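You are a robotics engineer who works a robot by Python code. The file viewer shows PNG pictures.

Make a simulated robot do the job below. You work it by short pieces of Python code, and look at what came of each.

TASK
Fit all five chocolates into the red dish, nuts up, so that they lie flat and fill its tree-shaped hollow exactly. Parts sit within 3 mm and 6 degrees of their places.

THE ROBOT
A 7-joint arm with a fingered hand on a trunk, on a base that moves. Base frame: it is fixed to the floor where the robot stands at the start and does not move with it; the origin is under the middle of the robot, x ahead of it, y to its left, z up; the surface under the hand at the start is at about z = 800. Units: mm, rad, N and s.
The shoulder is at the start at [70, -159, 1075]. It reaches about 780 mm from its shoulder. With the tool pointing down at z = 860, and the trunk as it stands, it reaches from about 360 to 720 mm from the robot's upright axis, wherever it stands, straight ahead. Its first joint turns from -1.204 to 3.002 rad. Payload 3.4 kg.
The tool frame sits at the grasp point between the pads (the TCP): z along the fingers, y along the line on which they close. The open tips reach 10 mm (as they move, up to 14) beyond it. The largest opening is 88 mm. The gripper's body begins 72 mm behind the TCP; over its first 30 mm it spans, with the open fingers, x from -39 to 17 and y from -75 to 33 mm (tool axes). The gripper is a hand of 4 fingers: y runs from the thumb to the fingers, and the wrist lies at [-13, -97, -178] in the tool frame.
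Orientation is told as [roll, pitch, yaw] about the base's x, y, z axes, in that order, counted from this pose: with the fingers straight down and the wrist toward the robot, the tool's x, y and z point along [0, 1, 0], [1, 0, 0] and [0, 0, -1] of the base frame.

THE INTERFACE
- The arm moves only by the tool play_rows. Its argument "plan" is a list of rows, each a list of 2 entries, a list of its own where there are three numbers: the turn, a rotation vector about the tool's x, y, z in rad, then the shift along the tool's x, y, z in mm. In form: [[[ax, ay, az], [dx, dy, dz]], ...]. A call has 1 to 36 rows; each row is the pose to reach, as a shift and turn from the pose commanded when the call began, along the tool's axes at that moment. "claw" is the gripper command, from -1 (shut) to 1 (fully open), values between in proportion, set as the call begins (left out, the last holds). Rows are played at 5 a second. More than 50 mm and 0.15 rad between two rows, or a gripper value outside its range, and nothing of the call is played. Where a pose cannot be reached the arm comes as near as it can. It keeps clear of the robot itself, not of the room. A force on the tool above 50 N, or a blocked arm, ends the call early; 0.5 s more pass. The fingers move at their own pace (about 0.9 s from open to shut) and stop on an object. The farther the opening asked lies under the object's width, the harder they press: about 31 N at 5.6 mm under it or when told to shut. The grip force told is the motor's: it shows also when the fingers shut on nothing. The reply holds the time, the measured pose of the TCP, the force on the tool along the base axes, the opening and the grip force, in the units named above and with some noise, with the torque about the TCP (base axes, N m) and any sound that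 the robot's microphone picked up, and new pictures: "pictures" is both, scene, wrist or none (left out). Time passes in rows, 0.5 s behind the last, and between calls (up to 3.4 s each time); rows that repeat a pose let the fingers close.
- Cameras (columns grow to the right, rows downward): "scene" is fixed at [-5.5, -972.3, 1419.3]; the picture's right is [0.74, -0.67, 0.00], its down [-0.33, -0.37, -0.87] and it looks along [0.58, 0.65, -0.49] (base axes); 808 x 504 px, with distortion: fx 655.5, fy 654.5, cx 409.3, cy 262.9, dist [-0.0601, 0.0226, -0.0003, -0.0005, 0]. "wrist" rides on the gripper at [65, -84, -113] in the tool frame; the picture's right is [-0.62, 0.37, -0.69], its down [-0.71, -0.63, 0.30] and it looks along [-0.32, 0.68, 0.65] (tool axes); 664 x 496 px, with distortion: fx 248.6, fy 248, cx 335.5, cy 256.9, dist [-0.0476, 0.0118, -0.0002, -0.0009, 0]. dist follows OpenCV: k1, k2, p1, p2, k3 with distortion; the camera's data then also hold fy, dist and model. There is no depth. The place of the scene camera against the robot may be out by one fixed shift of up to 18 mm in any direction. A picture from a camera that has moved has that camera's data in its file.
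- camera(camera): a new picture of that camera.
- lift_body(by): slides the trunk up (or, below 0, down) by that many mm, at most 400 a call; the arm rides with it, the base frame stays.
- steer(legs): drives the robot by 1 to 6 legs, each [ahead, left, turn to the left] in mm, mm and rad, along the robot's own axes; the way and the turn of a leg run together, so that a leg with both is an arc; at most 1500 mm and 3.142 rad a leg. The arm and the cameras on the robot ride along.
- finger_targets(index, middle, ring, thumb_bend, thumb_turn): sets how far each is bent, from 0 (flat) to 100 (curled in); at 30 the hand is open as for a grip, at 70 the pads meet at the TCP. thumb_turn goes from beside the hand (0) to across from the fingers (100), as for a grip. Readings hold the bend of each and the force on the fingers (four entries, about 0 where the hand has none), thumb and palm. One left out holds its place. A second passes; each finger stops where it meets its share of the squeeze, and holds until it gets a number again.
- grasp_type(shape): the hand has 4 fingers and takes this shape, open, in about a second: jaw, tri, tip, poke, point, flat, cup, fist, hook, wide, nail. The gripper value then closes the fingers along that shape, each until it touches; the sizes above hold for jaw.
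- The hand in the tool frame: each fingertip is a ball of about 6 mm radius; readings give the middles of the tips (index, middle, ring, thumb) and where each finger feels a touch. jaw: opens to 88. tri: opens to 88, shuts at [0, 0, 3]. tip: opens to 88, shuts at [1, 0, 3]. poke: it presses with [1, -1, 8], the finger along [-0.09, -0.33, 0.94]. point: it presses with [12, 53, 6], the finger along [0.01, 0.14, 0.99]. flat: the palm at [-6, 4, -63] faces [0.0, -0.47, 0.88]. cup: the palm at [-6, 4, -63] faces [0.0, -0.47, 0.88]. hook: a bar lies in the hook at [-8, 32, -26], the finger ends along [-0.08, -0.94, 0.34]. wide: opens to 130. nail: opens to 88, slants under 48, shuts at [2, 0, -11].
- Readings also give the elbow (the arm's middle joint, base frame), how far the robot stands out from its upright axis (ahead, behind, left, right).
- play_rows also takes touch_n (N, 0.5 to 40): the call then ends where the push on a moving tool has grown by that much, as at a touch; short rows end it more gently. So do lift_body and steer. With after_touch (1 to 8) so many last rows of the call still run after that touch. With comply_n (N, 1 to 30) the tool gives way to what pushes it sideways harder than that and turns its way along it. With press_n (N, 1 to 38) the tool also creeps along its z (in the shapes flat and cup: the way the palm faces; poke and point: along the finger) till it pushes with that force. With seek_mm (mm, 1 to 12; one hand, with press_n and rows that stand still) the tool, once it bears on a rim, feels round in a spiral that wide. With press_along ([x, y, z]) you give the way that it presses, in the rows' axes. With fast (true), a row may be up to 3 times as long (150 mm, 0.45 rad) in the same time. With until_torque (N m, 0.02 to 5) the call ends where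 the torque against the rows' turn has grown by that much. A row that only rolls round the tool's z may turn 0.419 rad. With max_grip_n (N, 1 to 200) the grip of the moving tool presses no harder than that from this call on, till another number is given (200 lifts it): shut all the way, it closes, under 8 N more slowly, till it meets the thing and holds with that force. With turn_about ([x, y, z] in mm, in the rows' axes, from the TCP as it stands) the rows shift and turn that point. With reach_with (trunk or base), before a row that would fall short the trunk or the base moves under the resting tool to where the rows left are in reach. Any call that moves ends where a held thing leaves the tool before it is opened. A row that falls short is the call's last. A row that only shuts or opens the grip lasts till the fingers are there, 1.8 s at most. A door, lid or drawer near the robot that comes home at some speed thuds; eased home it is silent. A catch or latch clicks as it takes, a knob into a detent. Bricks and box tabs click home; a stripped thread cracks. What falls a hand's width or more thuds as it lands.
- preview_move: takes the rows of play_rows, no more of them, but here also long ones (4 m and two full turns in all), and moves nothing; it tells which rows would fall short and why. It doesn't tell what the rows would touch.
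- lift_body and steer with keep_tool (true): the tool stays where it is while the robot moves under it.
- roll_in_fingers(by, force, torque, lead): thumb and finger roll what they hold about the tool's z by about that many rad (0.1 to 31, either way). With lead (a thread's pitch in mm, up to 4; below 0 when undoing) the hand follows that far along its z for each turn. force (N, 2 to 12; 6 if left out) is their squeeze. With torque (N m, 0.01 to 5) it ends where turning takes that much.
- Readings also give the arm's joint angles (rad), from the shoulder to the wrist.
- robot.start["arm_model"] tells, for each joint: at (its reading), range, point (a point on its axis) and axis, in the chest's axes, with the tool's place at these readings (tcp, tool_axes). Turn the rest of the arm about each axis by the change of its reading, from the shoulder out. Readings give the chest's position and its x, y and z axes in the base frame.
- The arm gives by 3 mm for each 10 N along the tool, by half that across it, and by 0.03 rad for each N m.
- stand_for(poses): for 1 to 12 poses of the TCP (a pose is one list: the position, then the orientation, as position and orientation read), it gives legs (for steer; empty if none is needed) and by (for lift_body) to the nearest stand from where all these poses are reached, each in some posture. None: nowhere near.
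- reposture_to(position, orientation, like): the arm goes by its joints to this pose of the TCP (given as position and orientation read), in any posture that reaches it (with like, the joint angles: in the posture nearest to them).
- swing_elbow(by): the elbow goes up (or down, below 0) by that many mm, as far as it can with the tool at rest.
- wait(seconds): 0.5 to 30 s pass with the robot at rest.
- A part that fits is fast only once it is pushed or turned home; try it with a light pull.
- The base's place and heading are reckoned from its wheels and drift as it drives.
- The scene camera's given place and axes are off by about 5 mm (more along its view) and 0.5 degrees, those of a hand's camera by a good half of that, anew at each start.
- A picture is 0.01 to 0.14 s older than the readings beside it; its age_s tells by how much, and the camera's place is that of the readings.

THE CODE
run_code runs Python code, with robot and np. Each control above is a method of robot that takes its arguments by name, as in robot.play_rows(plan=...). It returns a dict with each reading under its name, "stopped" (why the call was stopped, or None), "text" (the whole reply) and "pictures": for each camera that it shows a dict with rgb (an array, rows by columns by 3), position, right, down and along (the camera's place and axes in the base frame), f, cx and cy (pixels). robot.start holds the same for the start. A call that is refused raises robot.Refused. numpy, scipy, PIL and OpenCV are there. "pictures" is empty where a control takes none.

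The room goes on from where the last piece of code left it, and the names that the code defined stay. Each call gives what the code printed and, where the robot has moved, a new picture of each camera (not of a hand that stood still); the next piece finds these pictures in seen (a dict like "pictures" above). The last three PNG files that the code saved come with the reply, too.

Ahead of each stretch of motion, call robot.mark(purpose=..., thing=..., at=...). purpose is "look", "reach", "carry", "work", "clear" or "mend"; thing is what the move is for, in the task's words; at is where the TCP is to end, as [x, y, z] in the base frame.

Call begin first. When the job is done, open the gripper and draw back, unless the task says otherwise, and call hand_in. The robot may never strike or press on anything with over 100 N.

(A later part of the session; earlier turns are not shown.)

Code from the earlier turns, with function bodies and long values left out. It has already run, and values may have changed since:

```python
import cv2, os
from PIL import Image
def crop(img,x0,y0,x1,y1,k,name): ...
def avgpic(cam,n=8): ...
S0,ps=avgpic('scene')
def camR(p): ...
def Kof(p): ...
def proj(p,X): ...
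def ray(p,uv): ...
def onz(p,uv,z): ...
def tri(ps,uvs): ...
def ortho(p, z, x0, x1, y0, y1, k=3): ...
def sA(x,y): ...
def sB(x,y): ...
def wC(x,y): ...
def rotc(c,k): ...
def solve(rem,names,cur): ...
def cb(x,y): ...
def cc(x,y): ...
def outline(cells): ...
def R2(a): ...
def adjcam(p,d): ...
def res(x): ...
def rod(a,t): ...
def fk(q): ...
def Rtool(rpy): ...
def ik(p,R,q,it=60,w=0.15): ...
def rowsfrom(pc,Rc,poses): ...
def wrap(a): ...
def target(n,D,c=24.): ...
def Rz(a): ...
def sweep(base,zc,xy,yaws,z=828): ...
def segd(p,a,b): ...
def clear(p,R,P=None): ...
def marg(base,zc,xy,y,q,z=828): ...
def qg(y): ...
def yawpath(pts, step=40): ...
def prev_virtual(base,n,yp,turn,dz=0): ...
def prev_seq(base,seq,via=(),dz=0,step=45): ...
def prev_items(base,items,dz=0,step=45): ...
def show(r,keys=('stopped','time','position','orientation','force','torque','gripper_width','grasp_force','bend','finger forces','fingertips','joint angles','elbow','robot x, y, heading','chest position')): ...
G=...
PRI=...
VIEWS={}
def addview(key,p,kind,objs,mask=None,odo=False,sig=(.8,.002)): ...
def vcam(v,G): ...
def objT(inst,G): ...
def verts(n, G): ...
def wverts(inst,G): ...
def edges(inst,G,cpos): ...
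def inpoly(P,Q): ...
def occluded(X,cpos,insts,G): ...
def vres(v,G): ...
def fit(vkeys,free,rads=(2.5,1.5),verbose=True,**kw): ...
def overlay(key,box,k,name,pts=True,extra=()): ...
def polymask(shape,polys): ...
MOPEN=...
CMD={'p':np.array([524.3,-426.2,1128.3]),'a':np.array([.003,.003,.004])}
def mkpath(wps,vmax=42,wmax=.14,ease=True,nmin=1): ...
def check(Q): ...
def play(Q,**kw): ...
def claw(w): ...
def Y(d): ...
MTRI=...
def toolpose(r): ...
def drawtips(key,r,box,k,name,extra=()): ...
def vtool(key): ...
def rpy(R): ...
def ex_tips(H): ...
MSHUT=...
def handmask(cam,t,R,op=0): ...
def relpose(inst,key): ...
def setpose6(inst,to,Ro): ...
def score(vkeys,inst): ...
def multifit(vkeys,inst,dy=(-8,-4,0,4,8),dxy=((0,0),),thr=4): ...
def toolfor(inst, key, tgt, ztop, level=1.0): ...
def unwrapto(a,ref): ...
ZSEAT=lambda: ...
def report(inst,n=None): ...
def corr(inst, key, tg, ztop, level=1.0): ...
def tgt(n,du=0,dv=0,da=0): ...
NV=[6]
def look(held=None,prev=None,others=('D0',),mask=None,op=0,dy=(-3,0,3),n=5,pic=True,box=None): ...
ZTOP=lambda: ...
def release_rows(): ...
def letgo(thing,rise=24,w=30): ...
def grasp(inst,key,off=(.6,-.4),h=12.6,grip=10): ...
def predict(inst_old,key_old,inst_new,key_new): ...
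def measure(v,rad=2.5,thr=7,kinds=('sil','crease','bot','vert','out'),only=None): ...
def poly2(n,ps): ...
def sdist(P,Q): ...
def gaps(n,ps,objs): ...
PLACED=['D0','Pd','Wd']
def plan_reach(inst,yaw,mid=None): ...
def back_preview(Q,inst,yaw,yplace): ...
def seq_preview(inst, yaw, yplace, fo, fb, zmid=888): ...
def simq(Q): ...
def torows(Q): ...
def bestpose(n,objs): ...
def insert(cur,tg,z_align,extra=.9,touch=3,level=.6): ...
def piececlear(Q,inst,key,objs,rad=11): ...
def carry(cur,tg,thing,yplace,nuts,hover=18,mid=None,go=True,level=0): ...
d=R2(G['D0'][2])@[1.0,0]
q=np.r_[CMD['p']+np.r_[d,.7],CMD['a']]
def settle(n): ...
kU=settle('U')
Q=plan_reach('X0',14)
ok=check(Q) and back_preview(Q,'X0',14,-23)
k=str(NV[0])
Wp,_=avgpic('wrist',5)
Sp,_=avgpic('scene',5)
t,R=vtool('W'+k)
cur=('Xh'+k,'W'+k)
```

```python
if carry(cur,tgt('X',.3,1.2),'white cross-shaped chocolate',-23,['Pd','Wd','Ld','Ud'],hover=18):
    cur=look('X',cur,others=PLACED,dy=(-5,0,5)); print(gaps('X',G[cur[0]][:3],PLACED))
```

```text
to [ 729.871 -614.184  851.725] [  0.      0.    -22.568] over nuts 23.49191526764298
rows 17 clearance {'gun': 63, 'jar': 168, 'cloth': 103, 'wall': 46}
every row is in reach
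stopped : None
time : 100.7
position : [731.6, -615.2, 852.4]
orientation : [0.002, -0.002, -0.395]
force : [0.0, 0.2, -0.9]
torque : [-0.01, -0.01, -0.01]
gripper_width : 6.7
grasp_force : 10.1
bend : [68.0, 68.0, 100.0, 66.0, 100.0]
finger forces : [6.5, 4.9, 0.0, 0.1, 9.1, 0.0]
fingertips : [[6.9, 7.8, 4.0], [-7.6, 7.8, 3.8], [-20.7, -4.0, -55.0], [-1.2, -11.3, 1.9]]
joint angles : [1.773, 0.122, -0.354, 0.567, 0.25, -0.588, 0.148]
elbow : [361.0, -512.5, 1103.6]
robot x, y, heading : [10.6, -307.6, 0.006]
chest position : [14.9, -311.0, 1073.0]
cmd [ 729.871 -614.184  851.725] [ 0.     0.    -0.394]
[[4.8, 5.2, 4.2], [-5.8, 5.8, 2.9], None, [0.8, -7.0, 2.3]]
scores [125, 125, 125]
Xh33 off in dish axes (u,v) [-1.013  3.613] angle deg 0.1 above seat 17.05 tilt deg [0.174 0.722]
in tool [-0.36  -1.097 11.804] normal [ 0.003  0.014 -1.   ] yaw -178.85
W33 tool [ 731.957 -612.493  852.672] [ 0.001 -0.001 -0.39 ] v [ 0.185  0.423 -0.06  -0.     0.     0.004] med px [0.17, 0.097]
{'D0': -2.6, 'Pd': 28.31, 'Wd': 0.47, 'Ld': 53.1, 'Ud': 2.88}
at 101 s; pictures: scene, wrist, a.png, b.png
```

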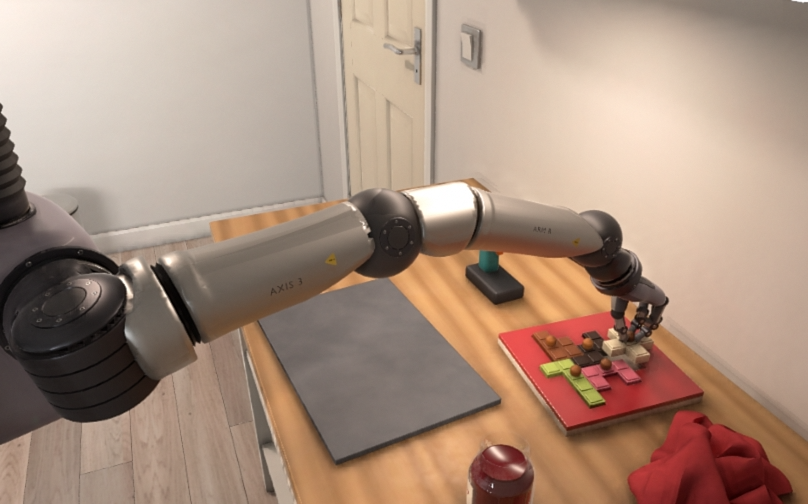

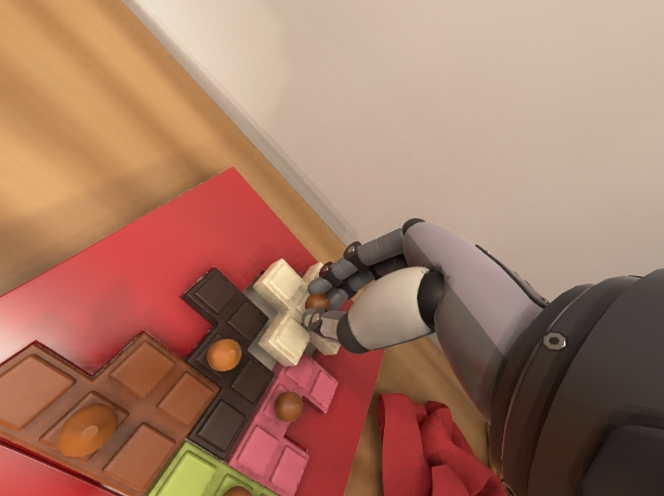

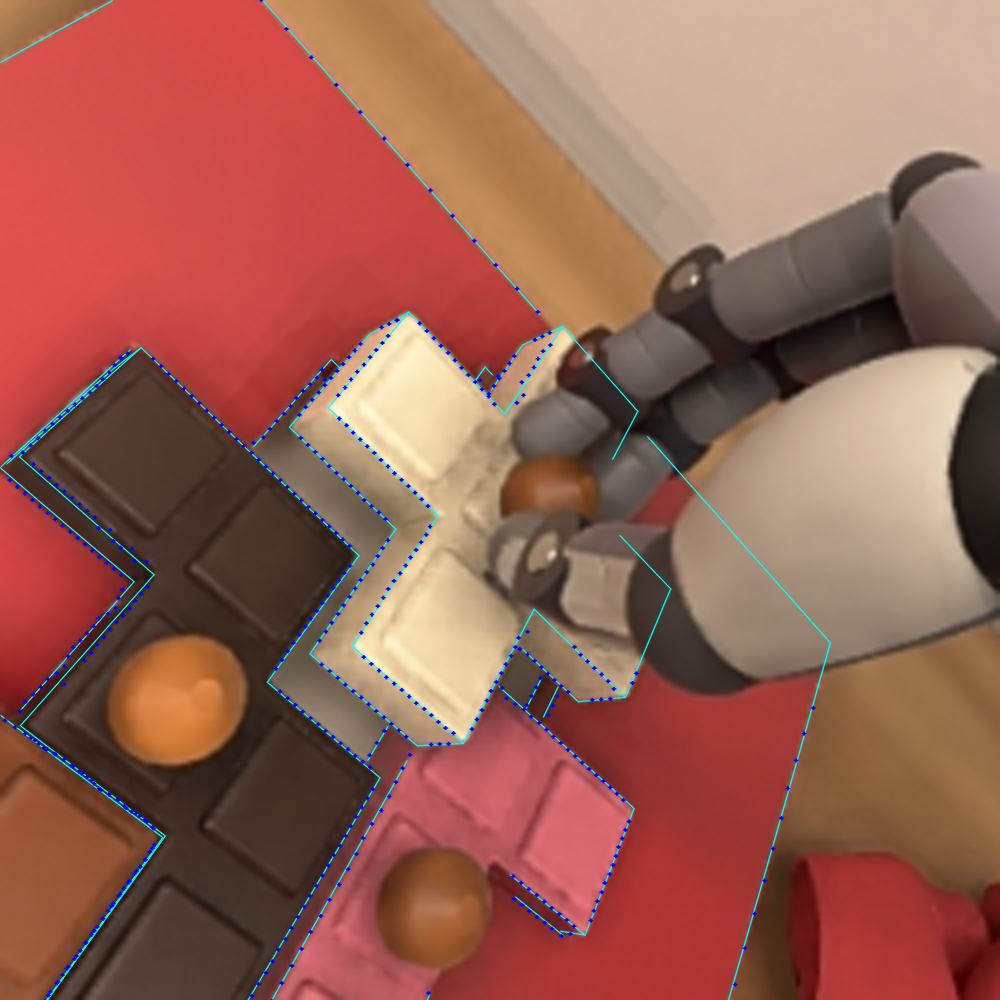

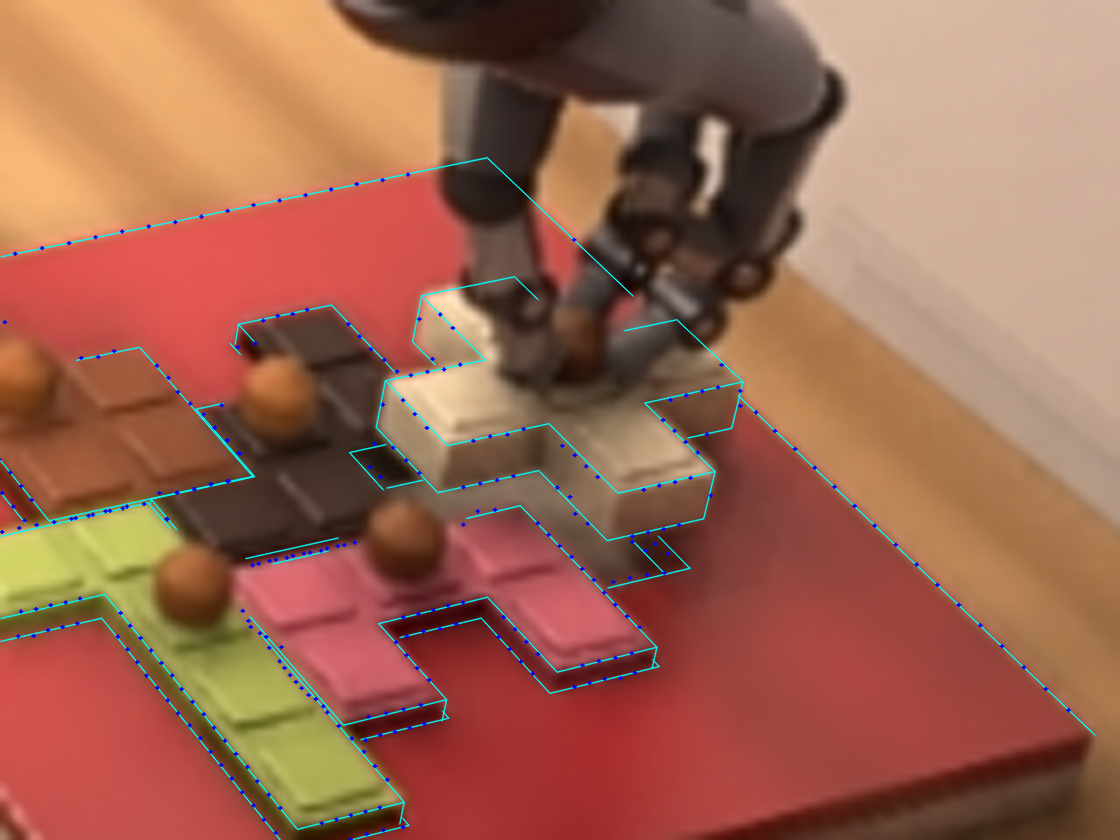

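```python
p,a=corr(*cur,tgt('X',.2,.3,0),ZSEAT()+8.6,level=.5); print(p-CMD['p'],np.degrees(a))
Q=np.array([np.r_[p+[0,0,z],a] for z in (6.5,3.3,0)]); assert check(Q); r=play(Q,touch_n=3)
cur=look('X',cur,others=PLACED,dy=(0,)); print(gaps('X',G[cur[0]][:3],PLACED))
```

```text
[-3.596  0.23  -8.441] [  0.058  -0.367 -22.664]
rows 3 clearance {'gun': 62, 'jar': 199, 'cloth': 98, 'wall': 50}
every row is in reach
stopped : None
time : 101.8
position : [725.3, -615.1, 845.9]
orientation : [0.001, -0.009, -0.394]
force : [-0.2, -0.3, -1.3]
torque : [-0.01, -0.01, 0.01]
gripper_width : 6.7
grasp_force : 9.8
bend : [68.0, 68.0, 100.0, 66.0, 100.0]
finger forces : [6.5, 5.0, 0.0, 0.0, 9.2, 0.1]
fingertips : [[6.9, 7.8, 4.0], [-7.6, 7.8, 3.8], [-20.7, -4.0, -55.0], [-1.2, -11.3, 1.9]]
joint angles : [1.796, 0.112, -0.349, 0.646, 0.25, -0.529, 0.138]
elbow : [357.2, -506.2, 1109.1]
robot x, y, heading : [10.6, -307.7, 0.006]
chest position : [15.0, -311.1, 1073.0]
cmd [ 726.275 -613.954  843.284] [ 0.001 -0.006 -0.396]
scores [108]
Xh34 off in dish axes (u,v) [ 0.556 -0.486] angle deg 0.39 above seat 10.45 tilt deg [0.057 0.08 ]
in tool [-0.432 -1.009 11.928] normal [ 0.001  0.012 -1.   ] yaw -178.95
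W34 tool [ 727.412 -612.152  846.208] [ 0.002 -0.011 -0.387] v [-0.183  0.319 -0.084  0.    -0.003  0.006] med px [0.22, 0.111]
{'D0': 0.44, 'Pd': 24.22, 'Wd': 0.58, 'Ld': 49.01, 'Ud': 1.24}
at 102 s; pictures: scene, wrist, a.png, b.png
```

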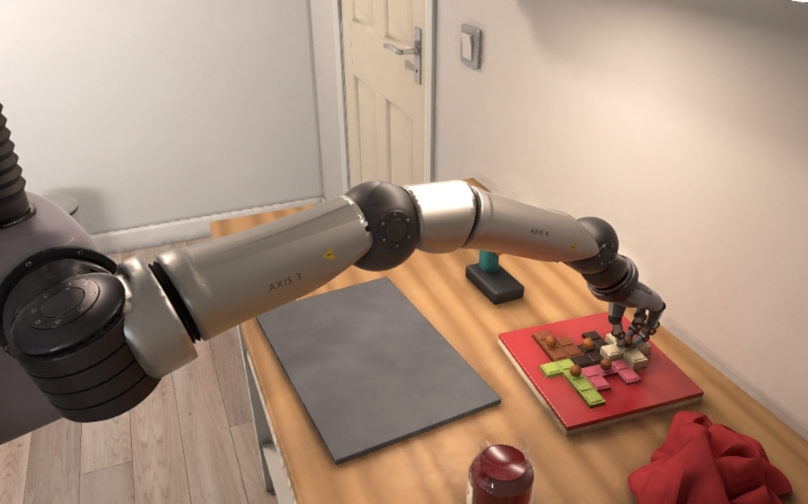

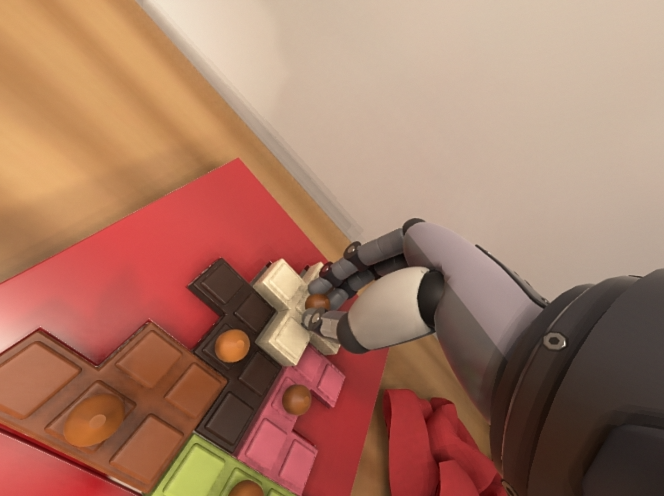

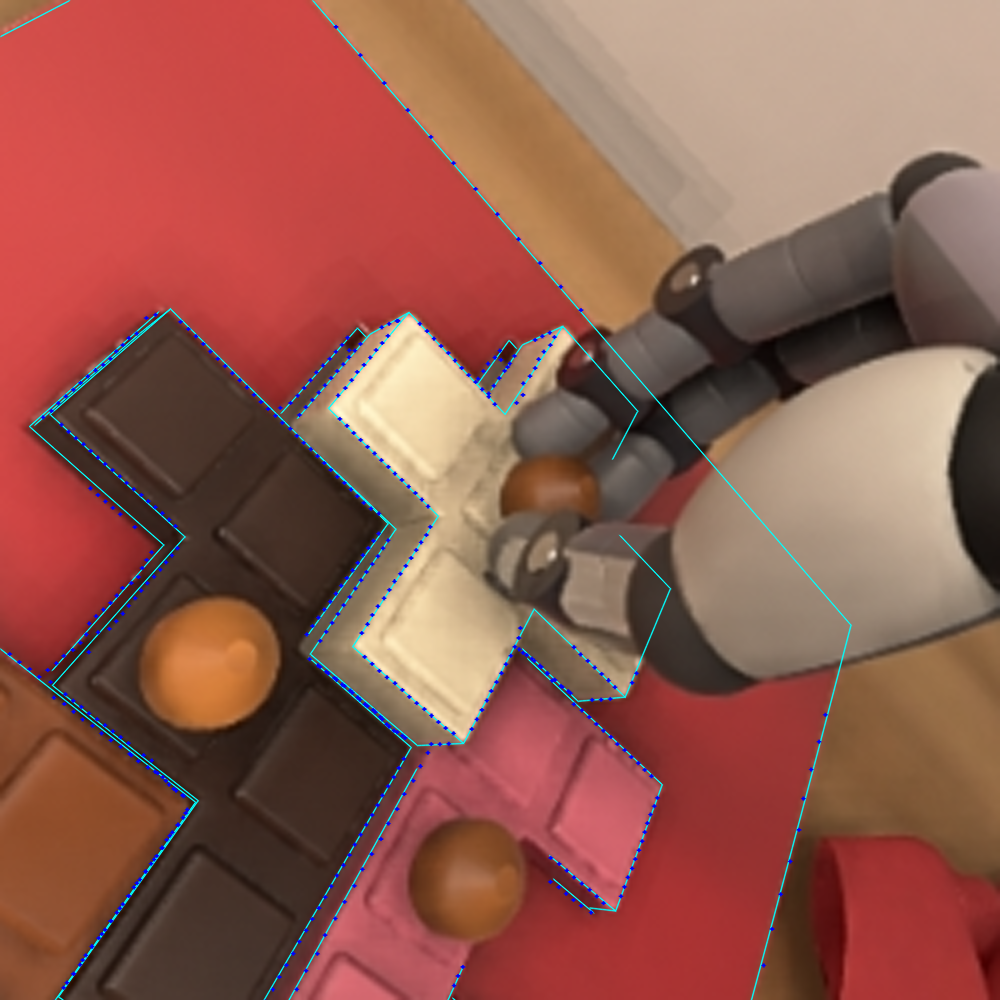

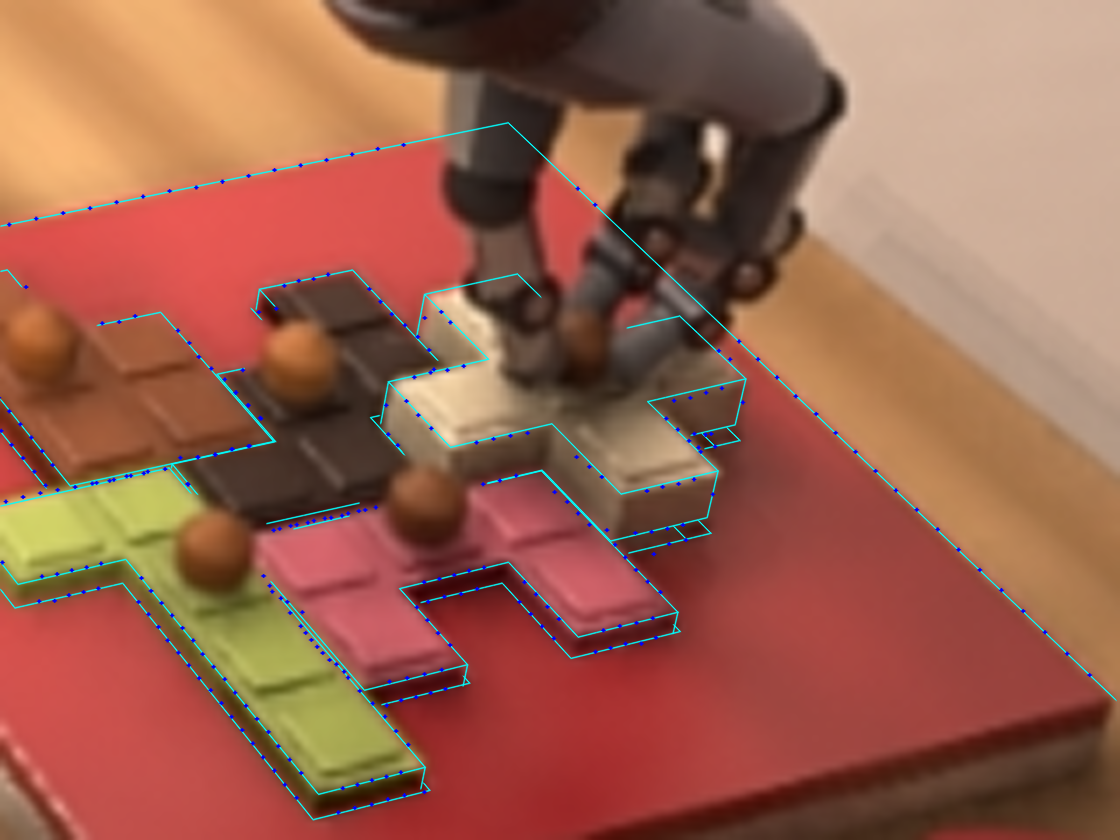

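```python
r=insert(cur,tgt('X',.35,-.3,.2),9.6,extra=.5,level=0)
cur=look('X',cur,others=PLACED,dy=(0,)); print(gaps('X',G[cur[0]][:3],PLACED))
```

```text
stopped : None
time : 104.2
position : [726.3, -614.1, 834.1]
orientation : [-0.001, -0.008, -0.403]
force : [0.3, 0.5, 2.0]
torque : [0.0, 0.0, 0.0]
gripper_width : 6.7
grasp_force : 9.4
bend : [68.0, 68.0, 100.0, 66.0, 100.0]
finger forces : [7.1, 5.3, 0.1, 0.1, 9.6, 0.1]
fingertips : [[6.9, 7.8, 4.0], [-7.6, 7.8, 3.8], [-20.7, -4.0, -55.0], [-1.2, -11.3, 1.9]]
joint angles : [1.765, 0.112, -0.354, 0.62, 0.25, -0.525, 0.157]
elbow : [361.7, -509.3, 1101.9]
robot x, y, heading : [10.6, -307.7, 0.006]
chest position : [14.4, -310.8, 1073.0]
[[4.9, 5.0, 3.9], [-6.0, 6.2, 3.3], None, [-0.8, -7.2, 2.9]] cmd [ 726.528 -613.843  832.333]
scores [79]
Xh35 off in dish axes (u,v) [ 0.725 -0.283] angle deg 0.2 above seat -0.25 tilt deg [ 0.176 -0.08 ]
in tool [-0.425 -1.046 11.377] normal [-0.003  0.011 -1.   ] yaw -179.35
W35 tool [ 727.572 -612.4    834.955] [-0.    -0.011 -0.397] v [-0.114  0.028 -0.678 -0.001 -0.003  0.006] med px [0.245, 0.107]
{'D0': 0.31, 'Pd': 24.46, 'Wd': 0.9, 'Ld': 49.22, 'Ud': 1.12}
at 104 s; pictures: scene, wrist, a.png, b.png
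```

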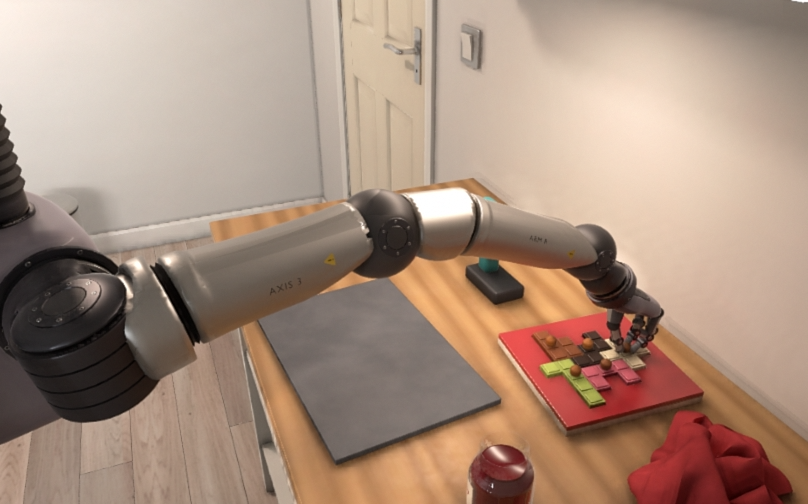

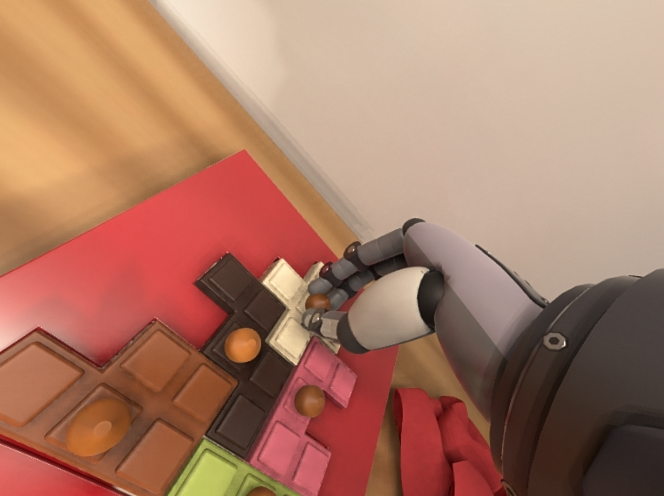

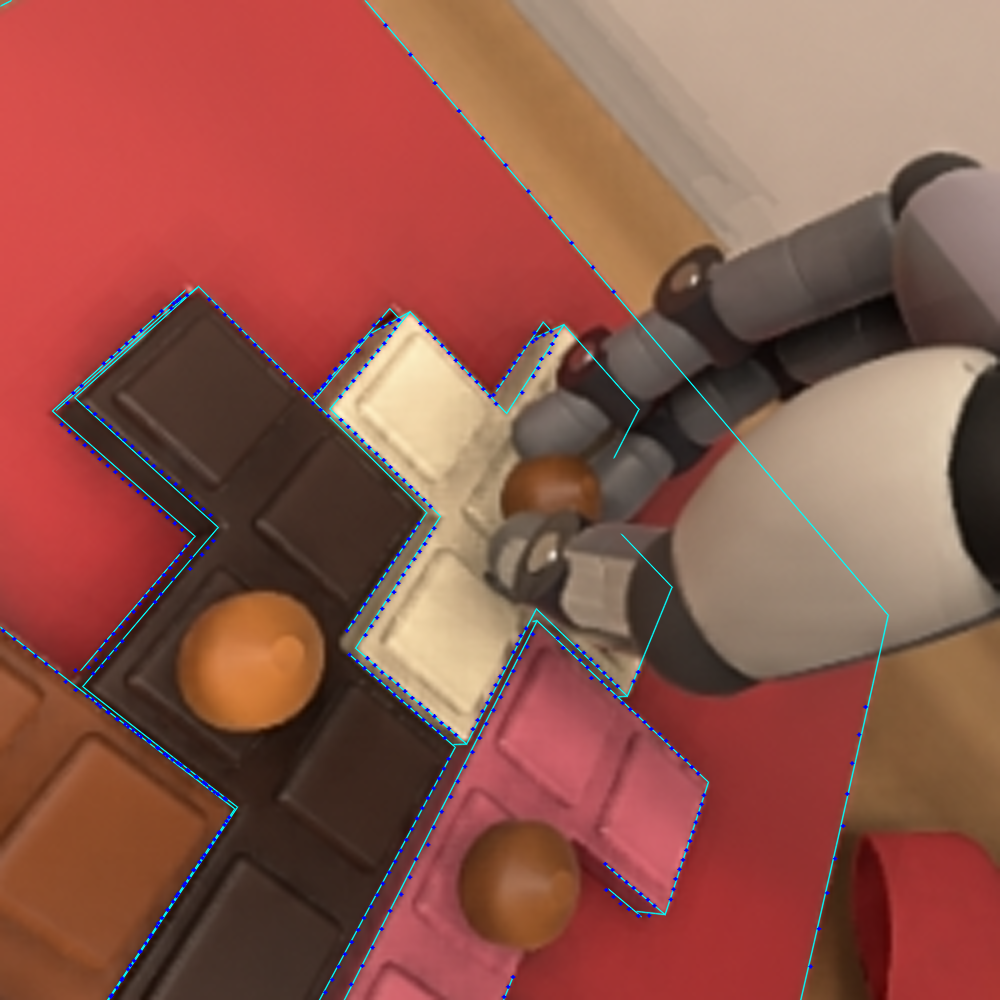

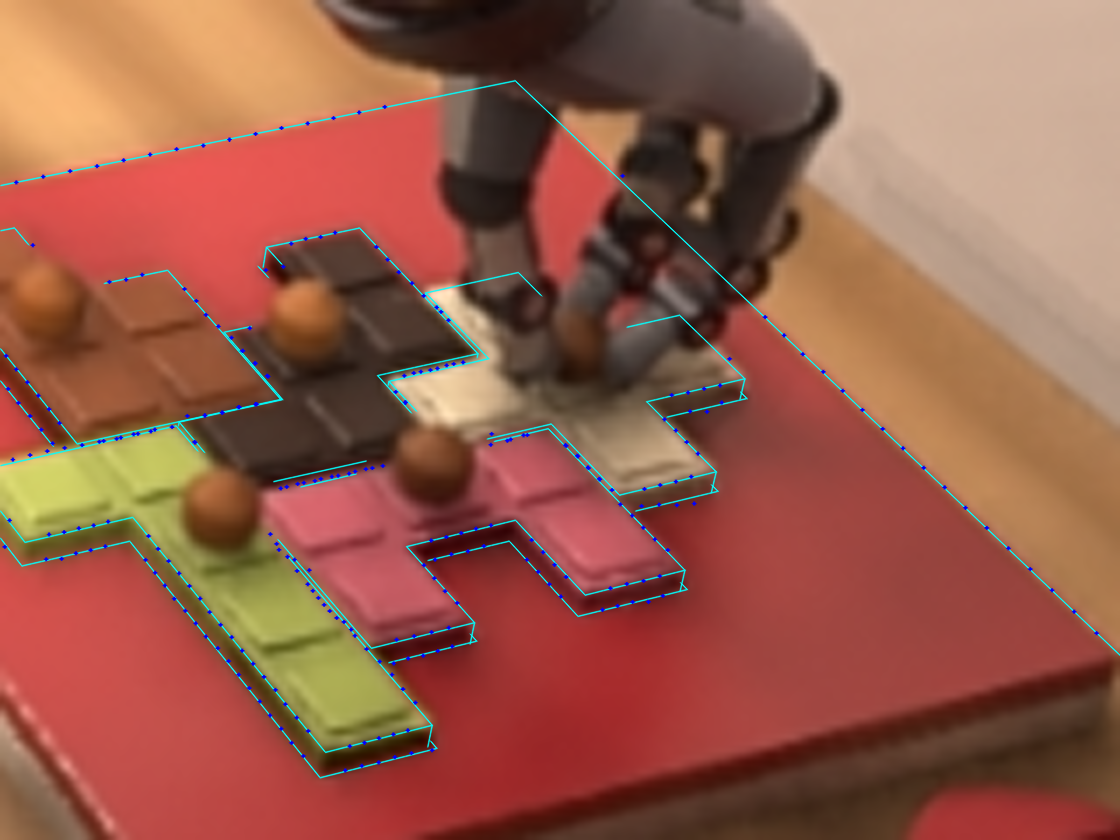

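```python
r=letgo('white cross-shaped chocolate')
p0=CMD['p'].copy(); a0=CMD['a'].copy(); end=np.array([560,-545,965.])
robot.mark(purpose='clear',thing='red dish',at=end.tolist())
Q=mkpath([(p0+[-35,12,42],a0),(end,Y(-23))],vmax=36)
assert check(Q); r=play(Q,claw=1)
G['Xd']=np.r_[G[cur[0]][:3],ZSEAT()-.3,0,0]; PLACED.append('Xd'); PRI['Xd']=(G['Xd'].copy(),[5,5,.1,.1,.001,.001])
look(None,others=PLACED,mask=MOPEN,op=40,pic=False,n=8); k=str(NV[0])
for o in PLACED[1:]: PRI[o]=(G[o].copy(),[5,5,.1,2,.05,.05])
fit(['W'+k,'S'+k],['vW'+k]+PLACED[1:],rads=(2,1.3),verbose=False,thr=5)
for o in PLACED[1:]: report(o)
overlay('S'+k,(520,300,680,420),7,'a.png',pts=False); crop(VIEWS['S'+k]['p']['rgb'],490,300,710,440,6,'b.png')
d=np.abs(VIEWS['S'+k]['p']['rgbf']-S0['rgbf']).max(2); Image.fromarray(cv2.resize(np.clip(d*3,0,255).astype(np.uint8),None,fx=1.5,fy=1.5)).save('c.png')
```

```text
stopped : None
time : 107.8
position : [727.4, -612.8, 857.4]
orientation : [-0.001, -0.006, -0.403]
force : [-0.1, -0.2, 0.1]
torque : [0.05, -0.05, 0.01]
gripper_width : 28.9
grasp_force : 0.0
bend : [57.0, 57.0, 95.0, 57.0, 100.0]
finger forces : [0.1, 0.1, 0.1, 0.0, 0.0, 0.0]
fingertips : [[6.9, 20.6, 2.6], [-7.4, 20.9, 2.7], [-21.5, -6.0, -46.0], [0.1, -22.0, 3.4]]
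joint angles : [1.819, 0.106, -0.358, 0.644, 0.244, -0.557, 0.154]
elbow : [361.0, -504.9, 1116.8]
robot x, y, heading : [10.6, -307.6, 0.006]
chest position : [14.9, -311.0, 1073.0]
cmd [ 726.528 -613.843  856.333] [ 0.001 -0.006 -0.399]
rows 8 clearance {'gun': 71, 'jar': 170, 'cloth': 107, 'wall': 57}
every row is in reach
stopped : None
time : 110.4
position : [558.5, -546.3, 967.5]
orientation : [-0.004, -0.004, -0.401]
force : [-0.4, -0.2, 0.2]
torque : [-0.03, 0.01, -0.01]
gripper_width : 82.6
grasp_force : 0.0
bend : [30.0, 30.0, 95.0, 34.0, 98.0]
finger forces : [0.1, 0.0, 0.1, 0.1, 0.0, 0.1]
fingertips : [[8.2, 49.2, 1.9], [-6.7, 50.6, 2.4], [-21.5, -6.0, -46.0], [-0.4, -51.0, 1.1]]
joint angles : [2.672, -0.141, -0.267, 1.854, 0.248, -0.236, 0.08]
elbow : [231.1, -436.6, 1309.0]
robot x, y, heading : [10.6, -307.7, 0.006]
chest position : [13.3, -309.1, 1073.0]
cmd [ 560. -545.  965.] [ 0.    -0.    -0.401]
W36 tool [ 559.446 -544.427  967.604] [-0.004 -0.001 -0.4  ] v [ 0.572 -0.188  0.489 -0.001  0.     0.001] med px [0.131, 0.123]
Pd off in dish axes (u,v) [-0.118  0.726] angle deg 0.51 above seat -0.19 tilt deg [ 0.688 -0.709]
Wd off in dish axes (u,v) [-0.782  0.684] angle deg 0.58 above seat -1.49 tilt deg [-0.579 -1.325]
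Ld off in dish axes (u,v) [-0.358 -0.051] angle deg -0.12 above seat -0.21 tilt deg [ 0.09  -0.185]
Ud off in dish axes (u,v) [ 0.758 -0.535] angle deg 0.21 above seat 0.26 tilt deg [ 1.237 -1.486]
Xd off in dish axes (u,v) [0.348 0.055] angle deg -0.25 above seat -0.06 tilt deg [-0.314 -0.615]
at 110 s; pictures: scene, wrist, a.png, b.png, c.png
```

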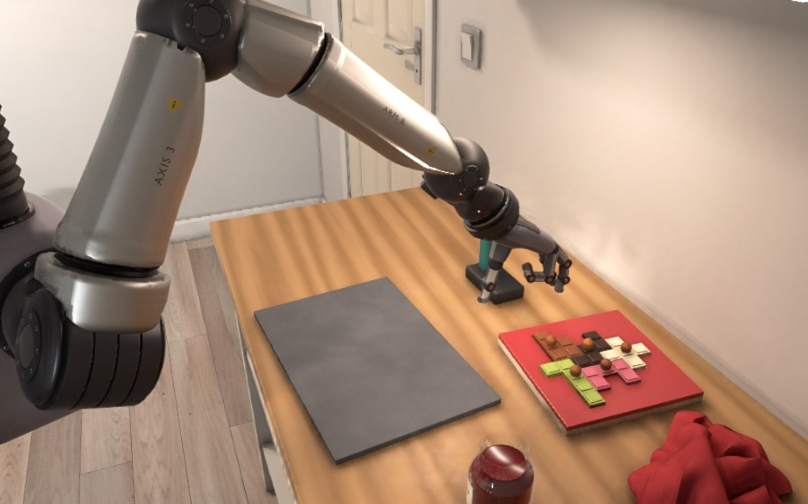

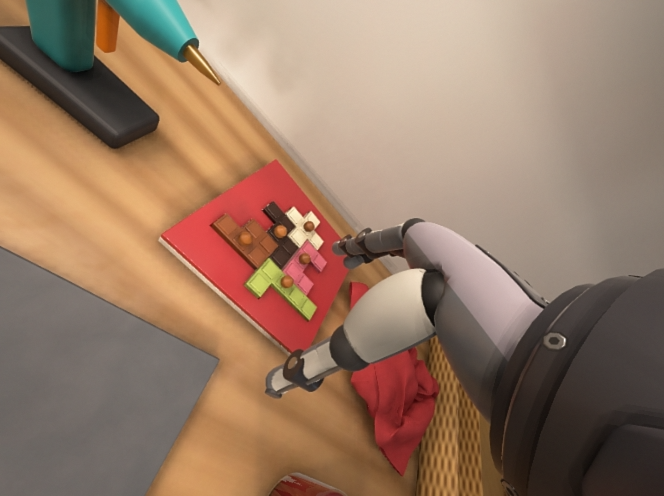

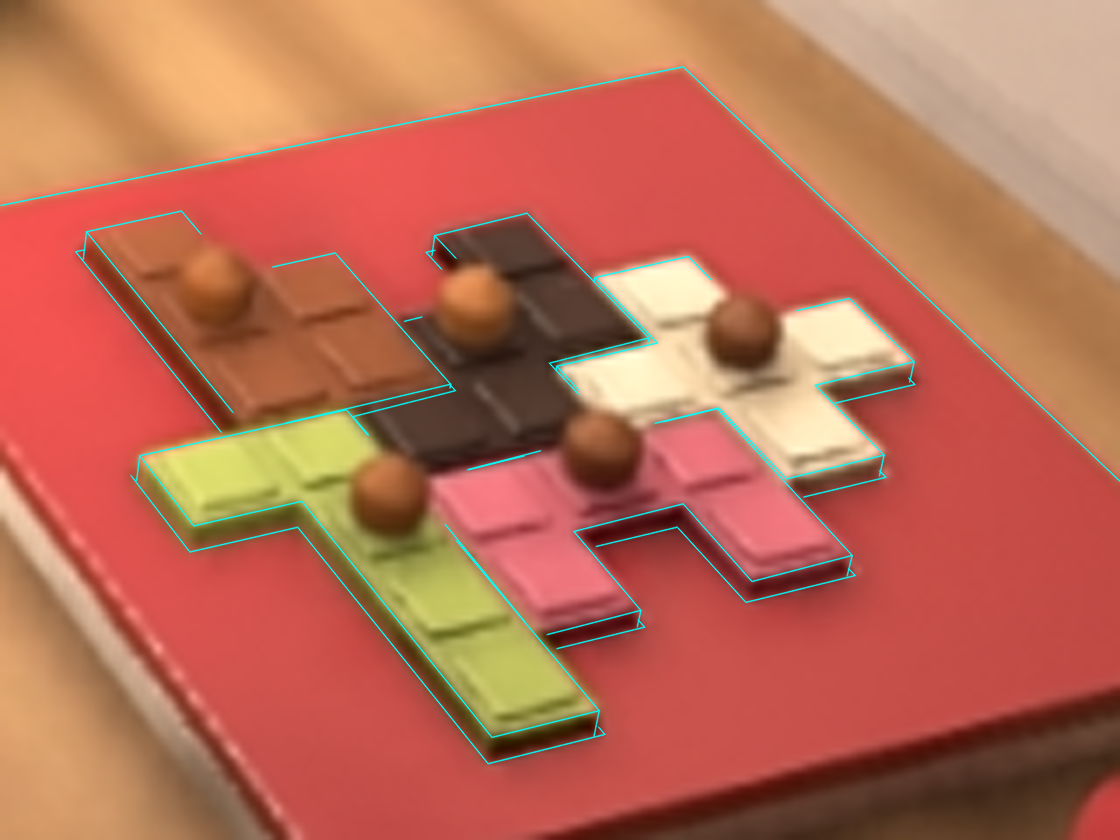

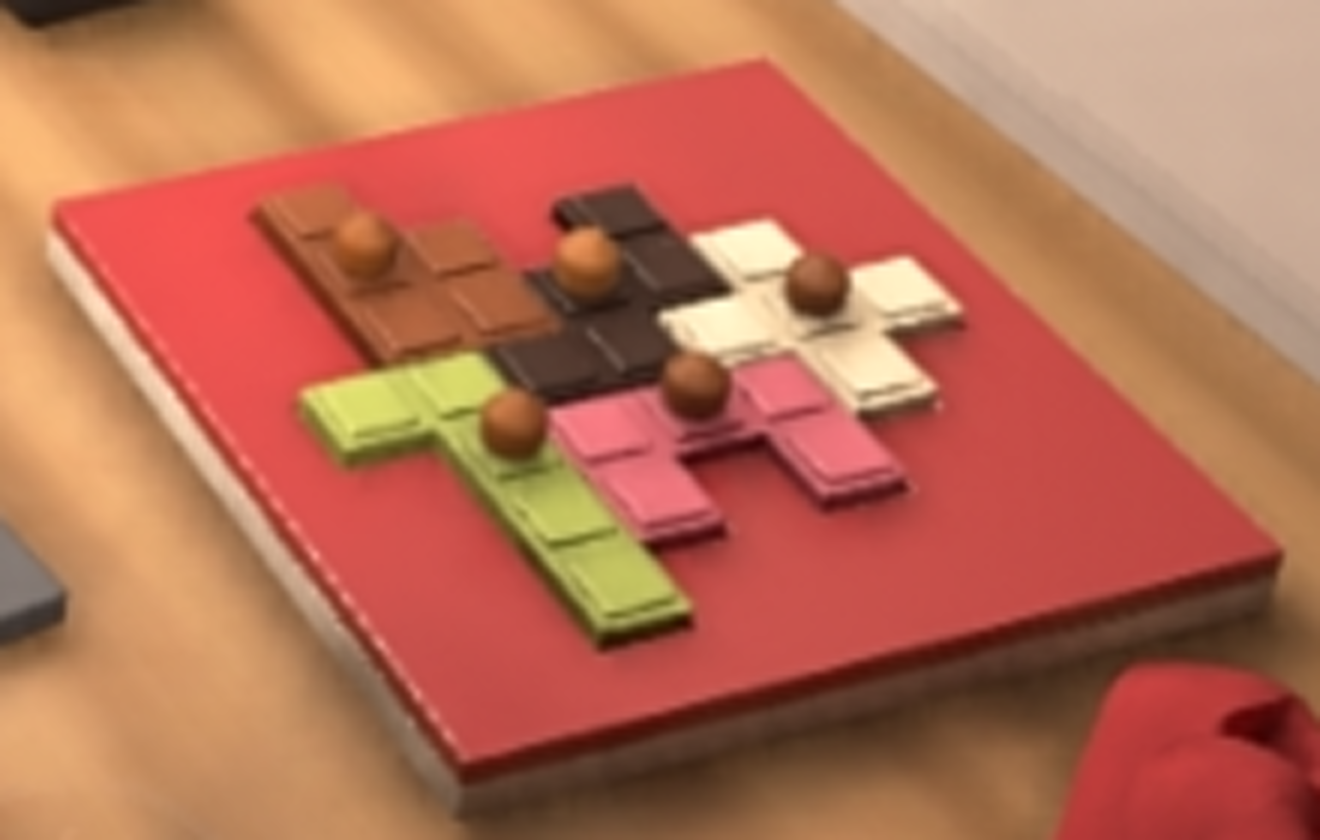

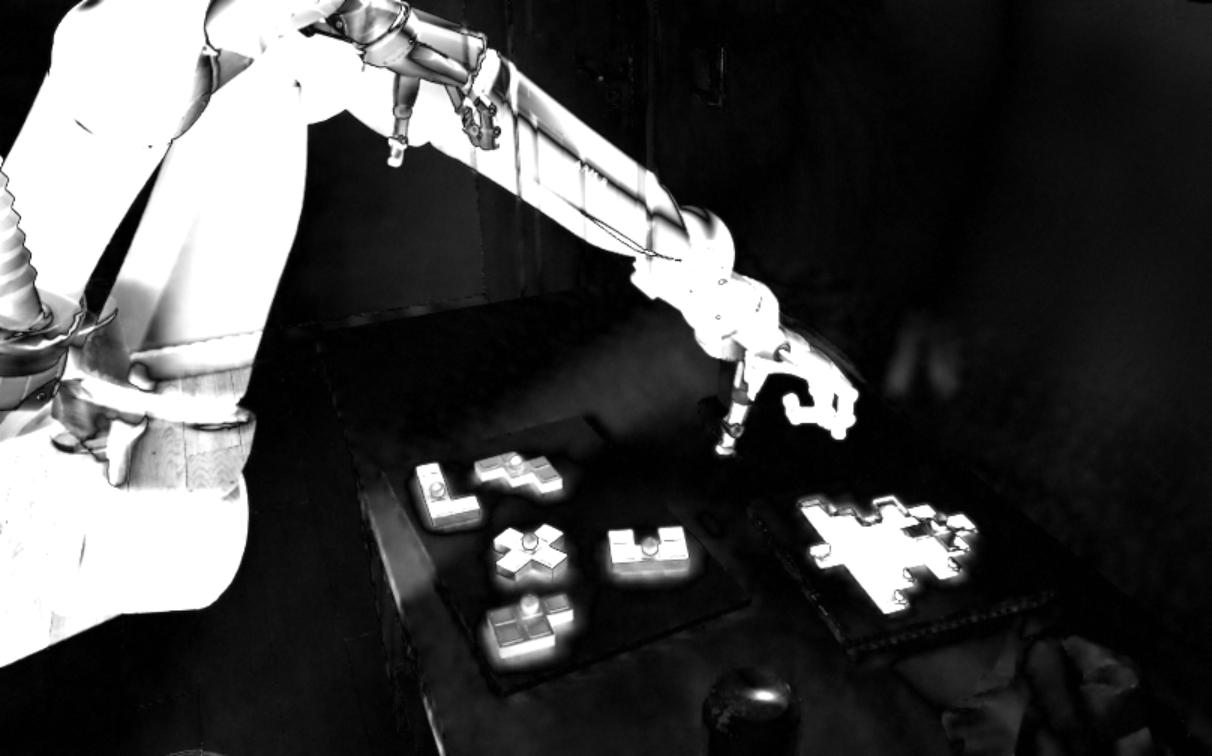

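Request:
hand_in()

```text
Handed in.
```

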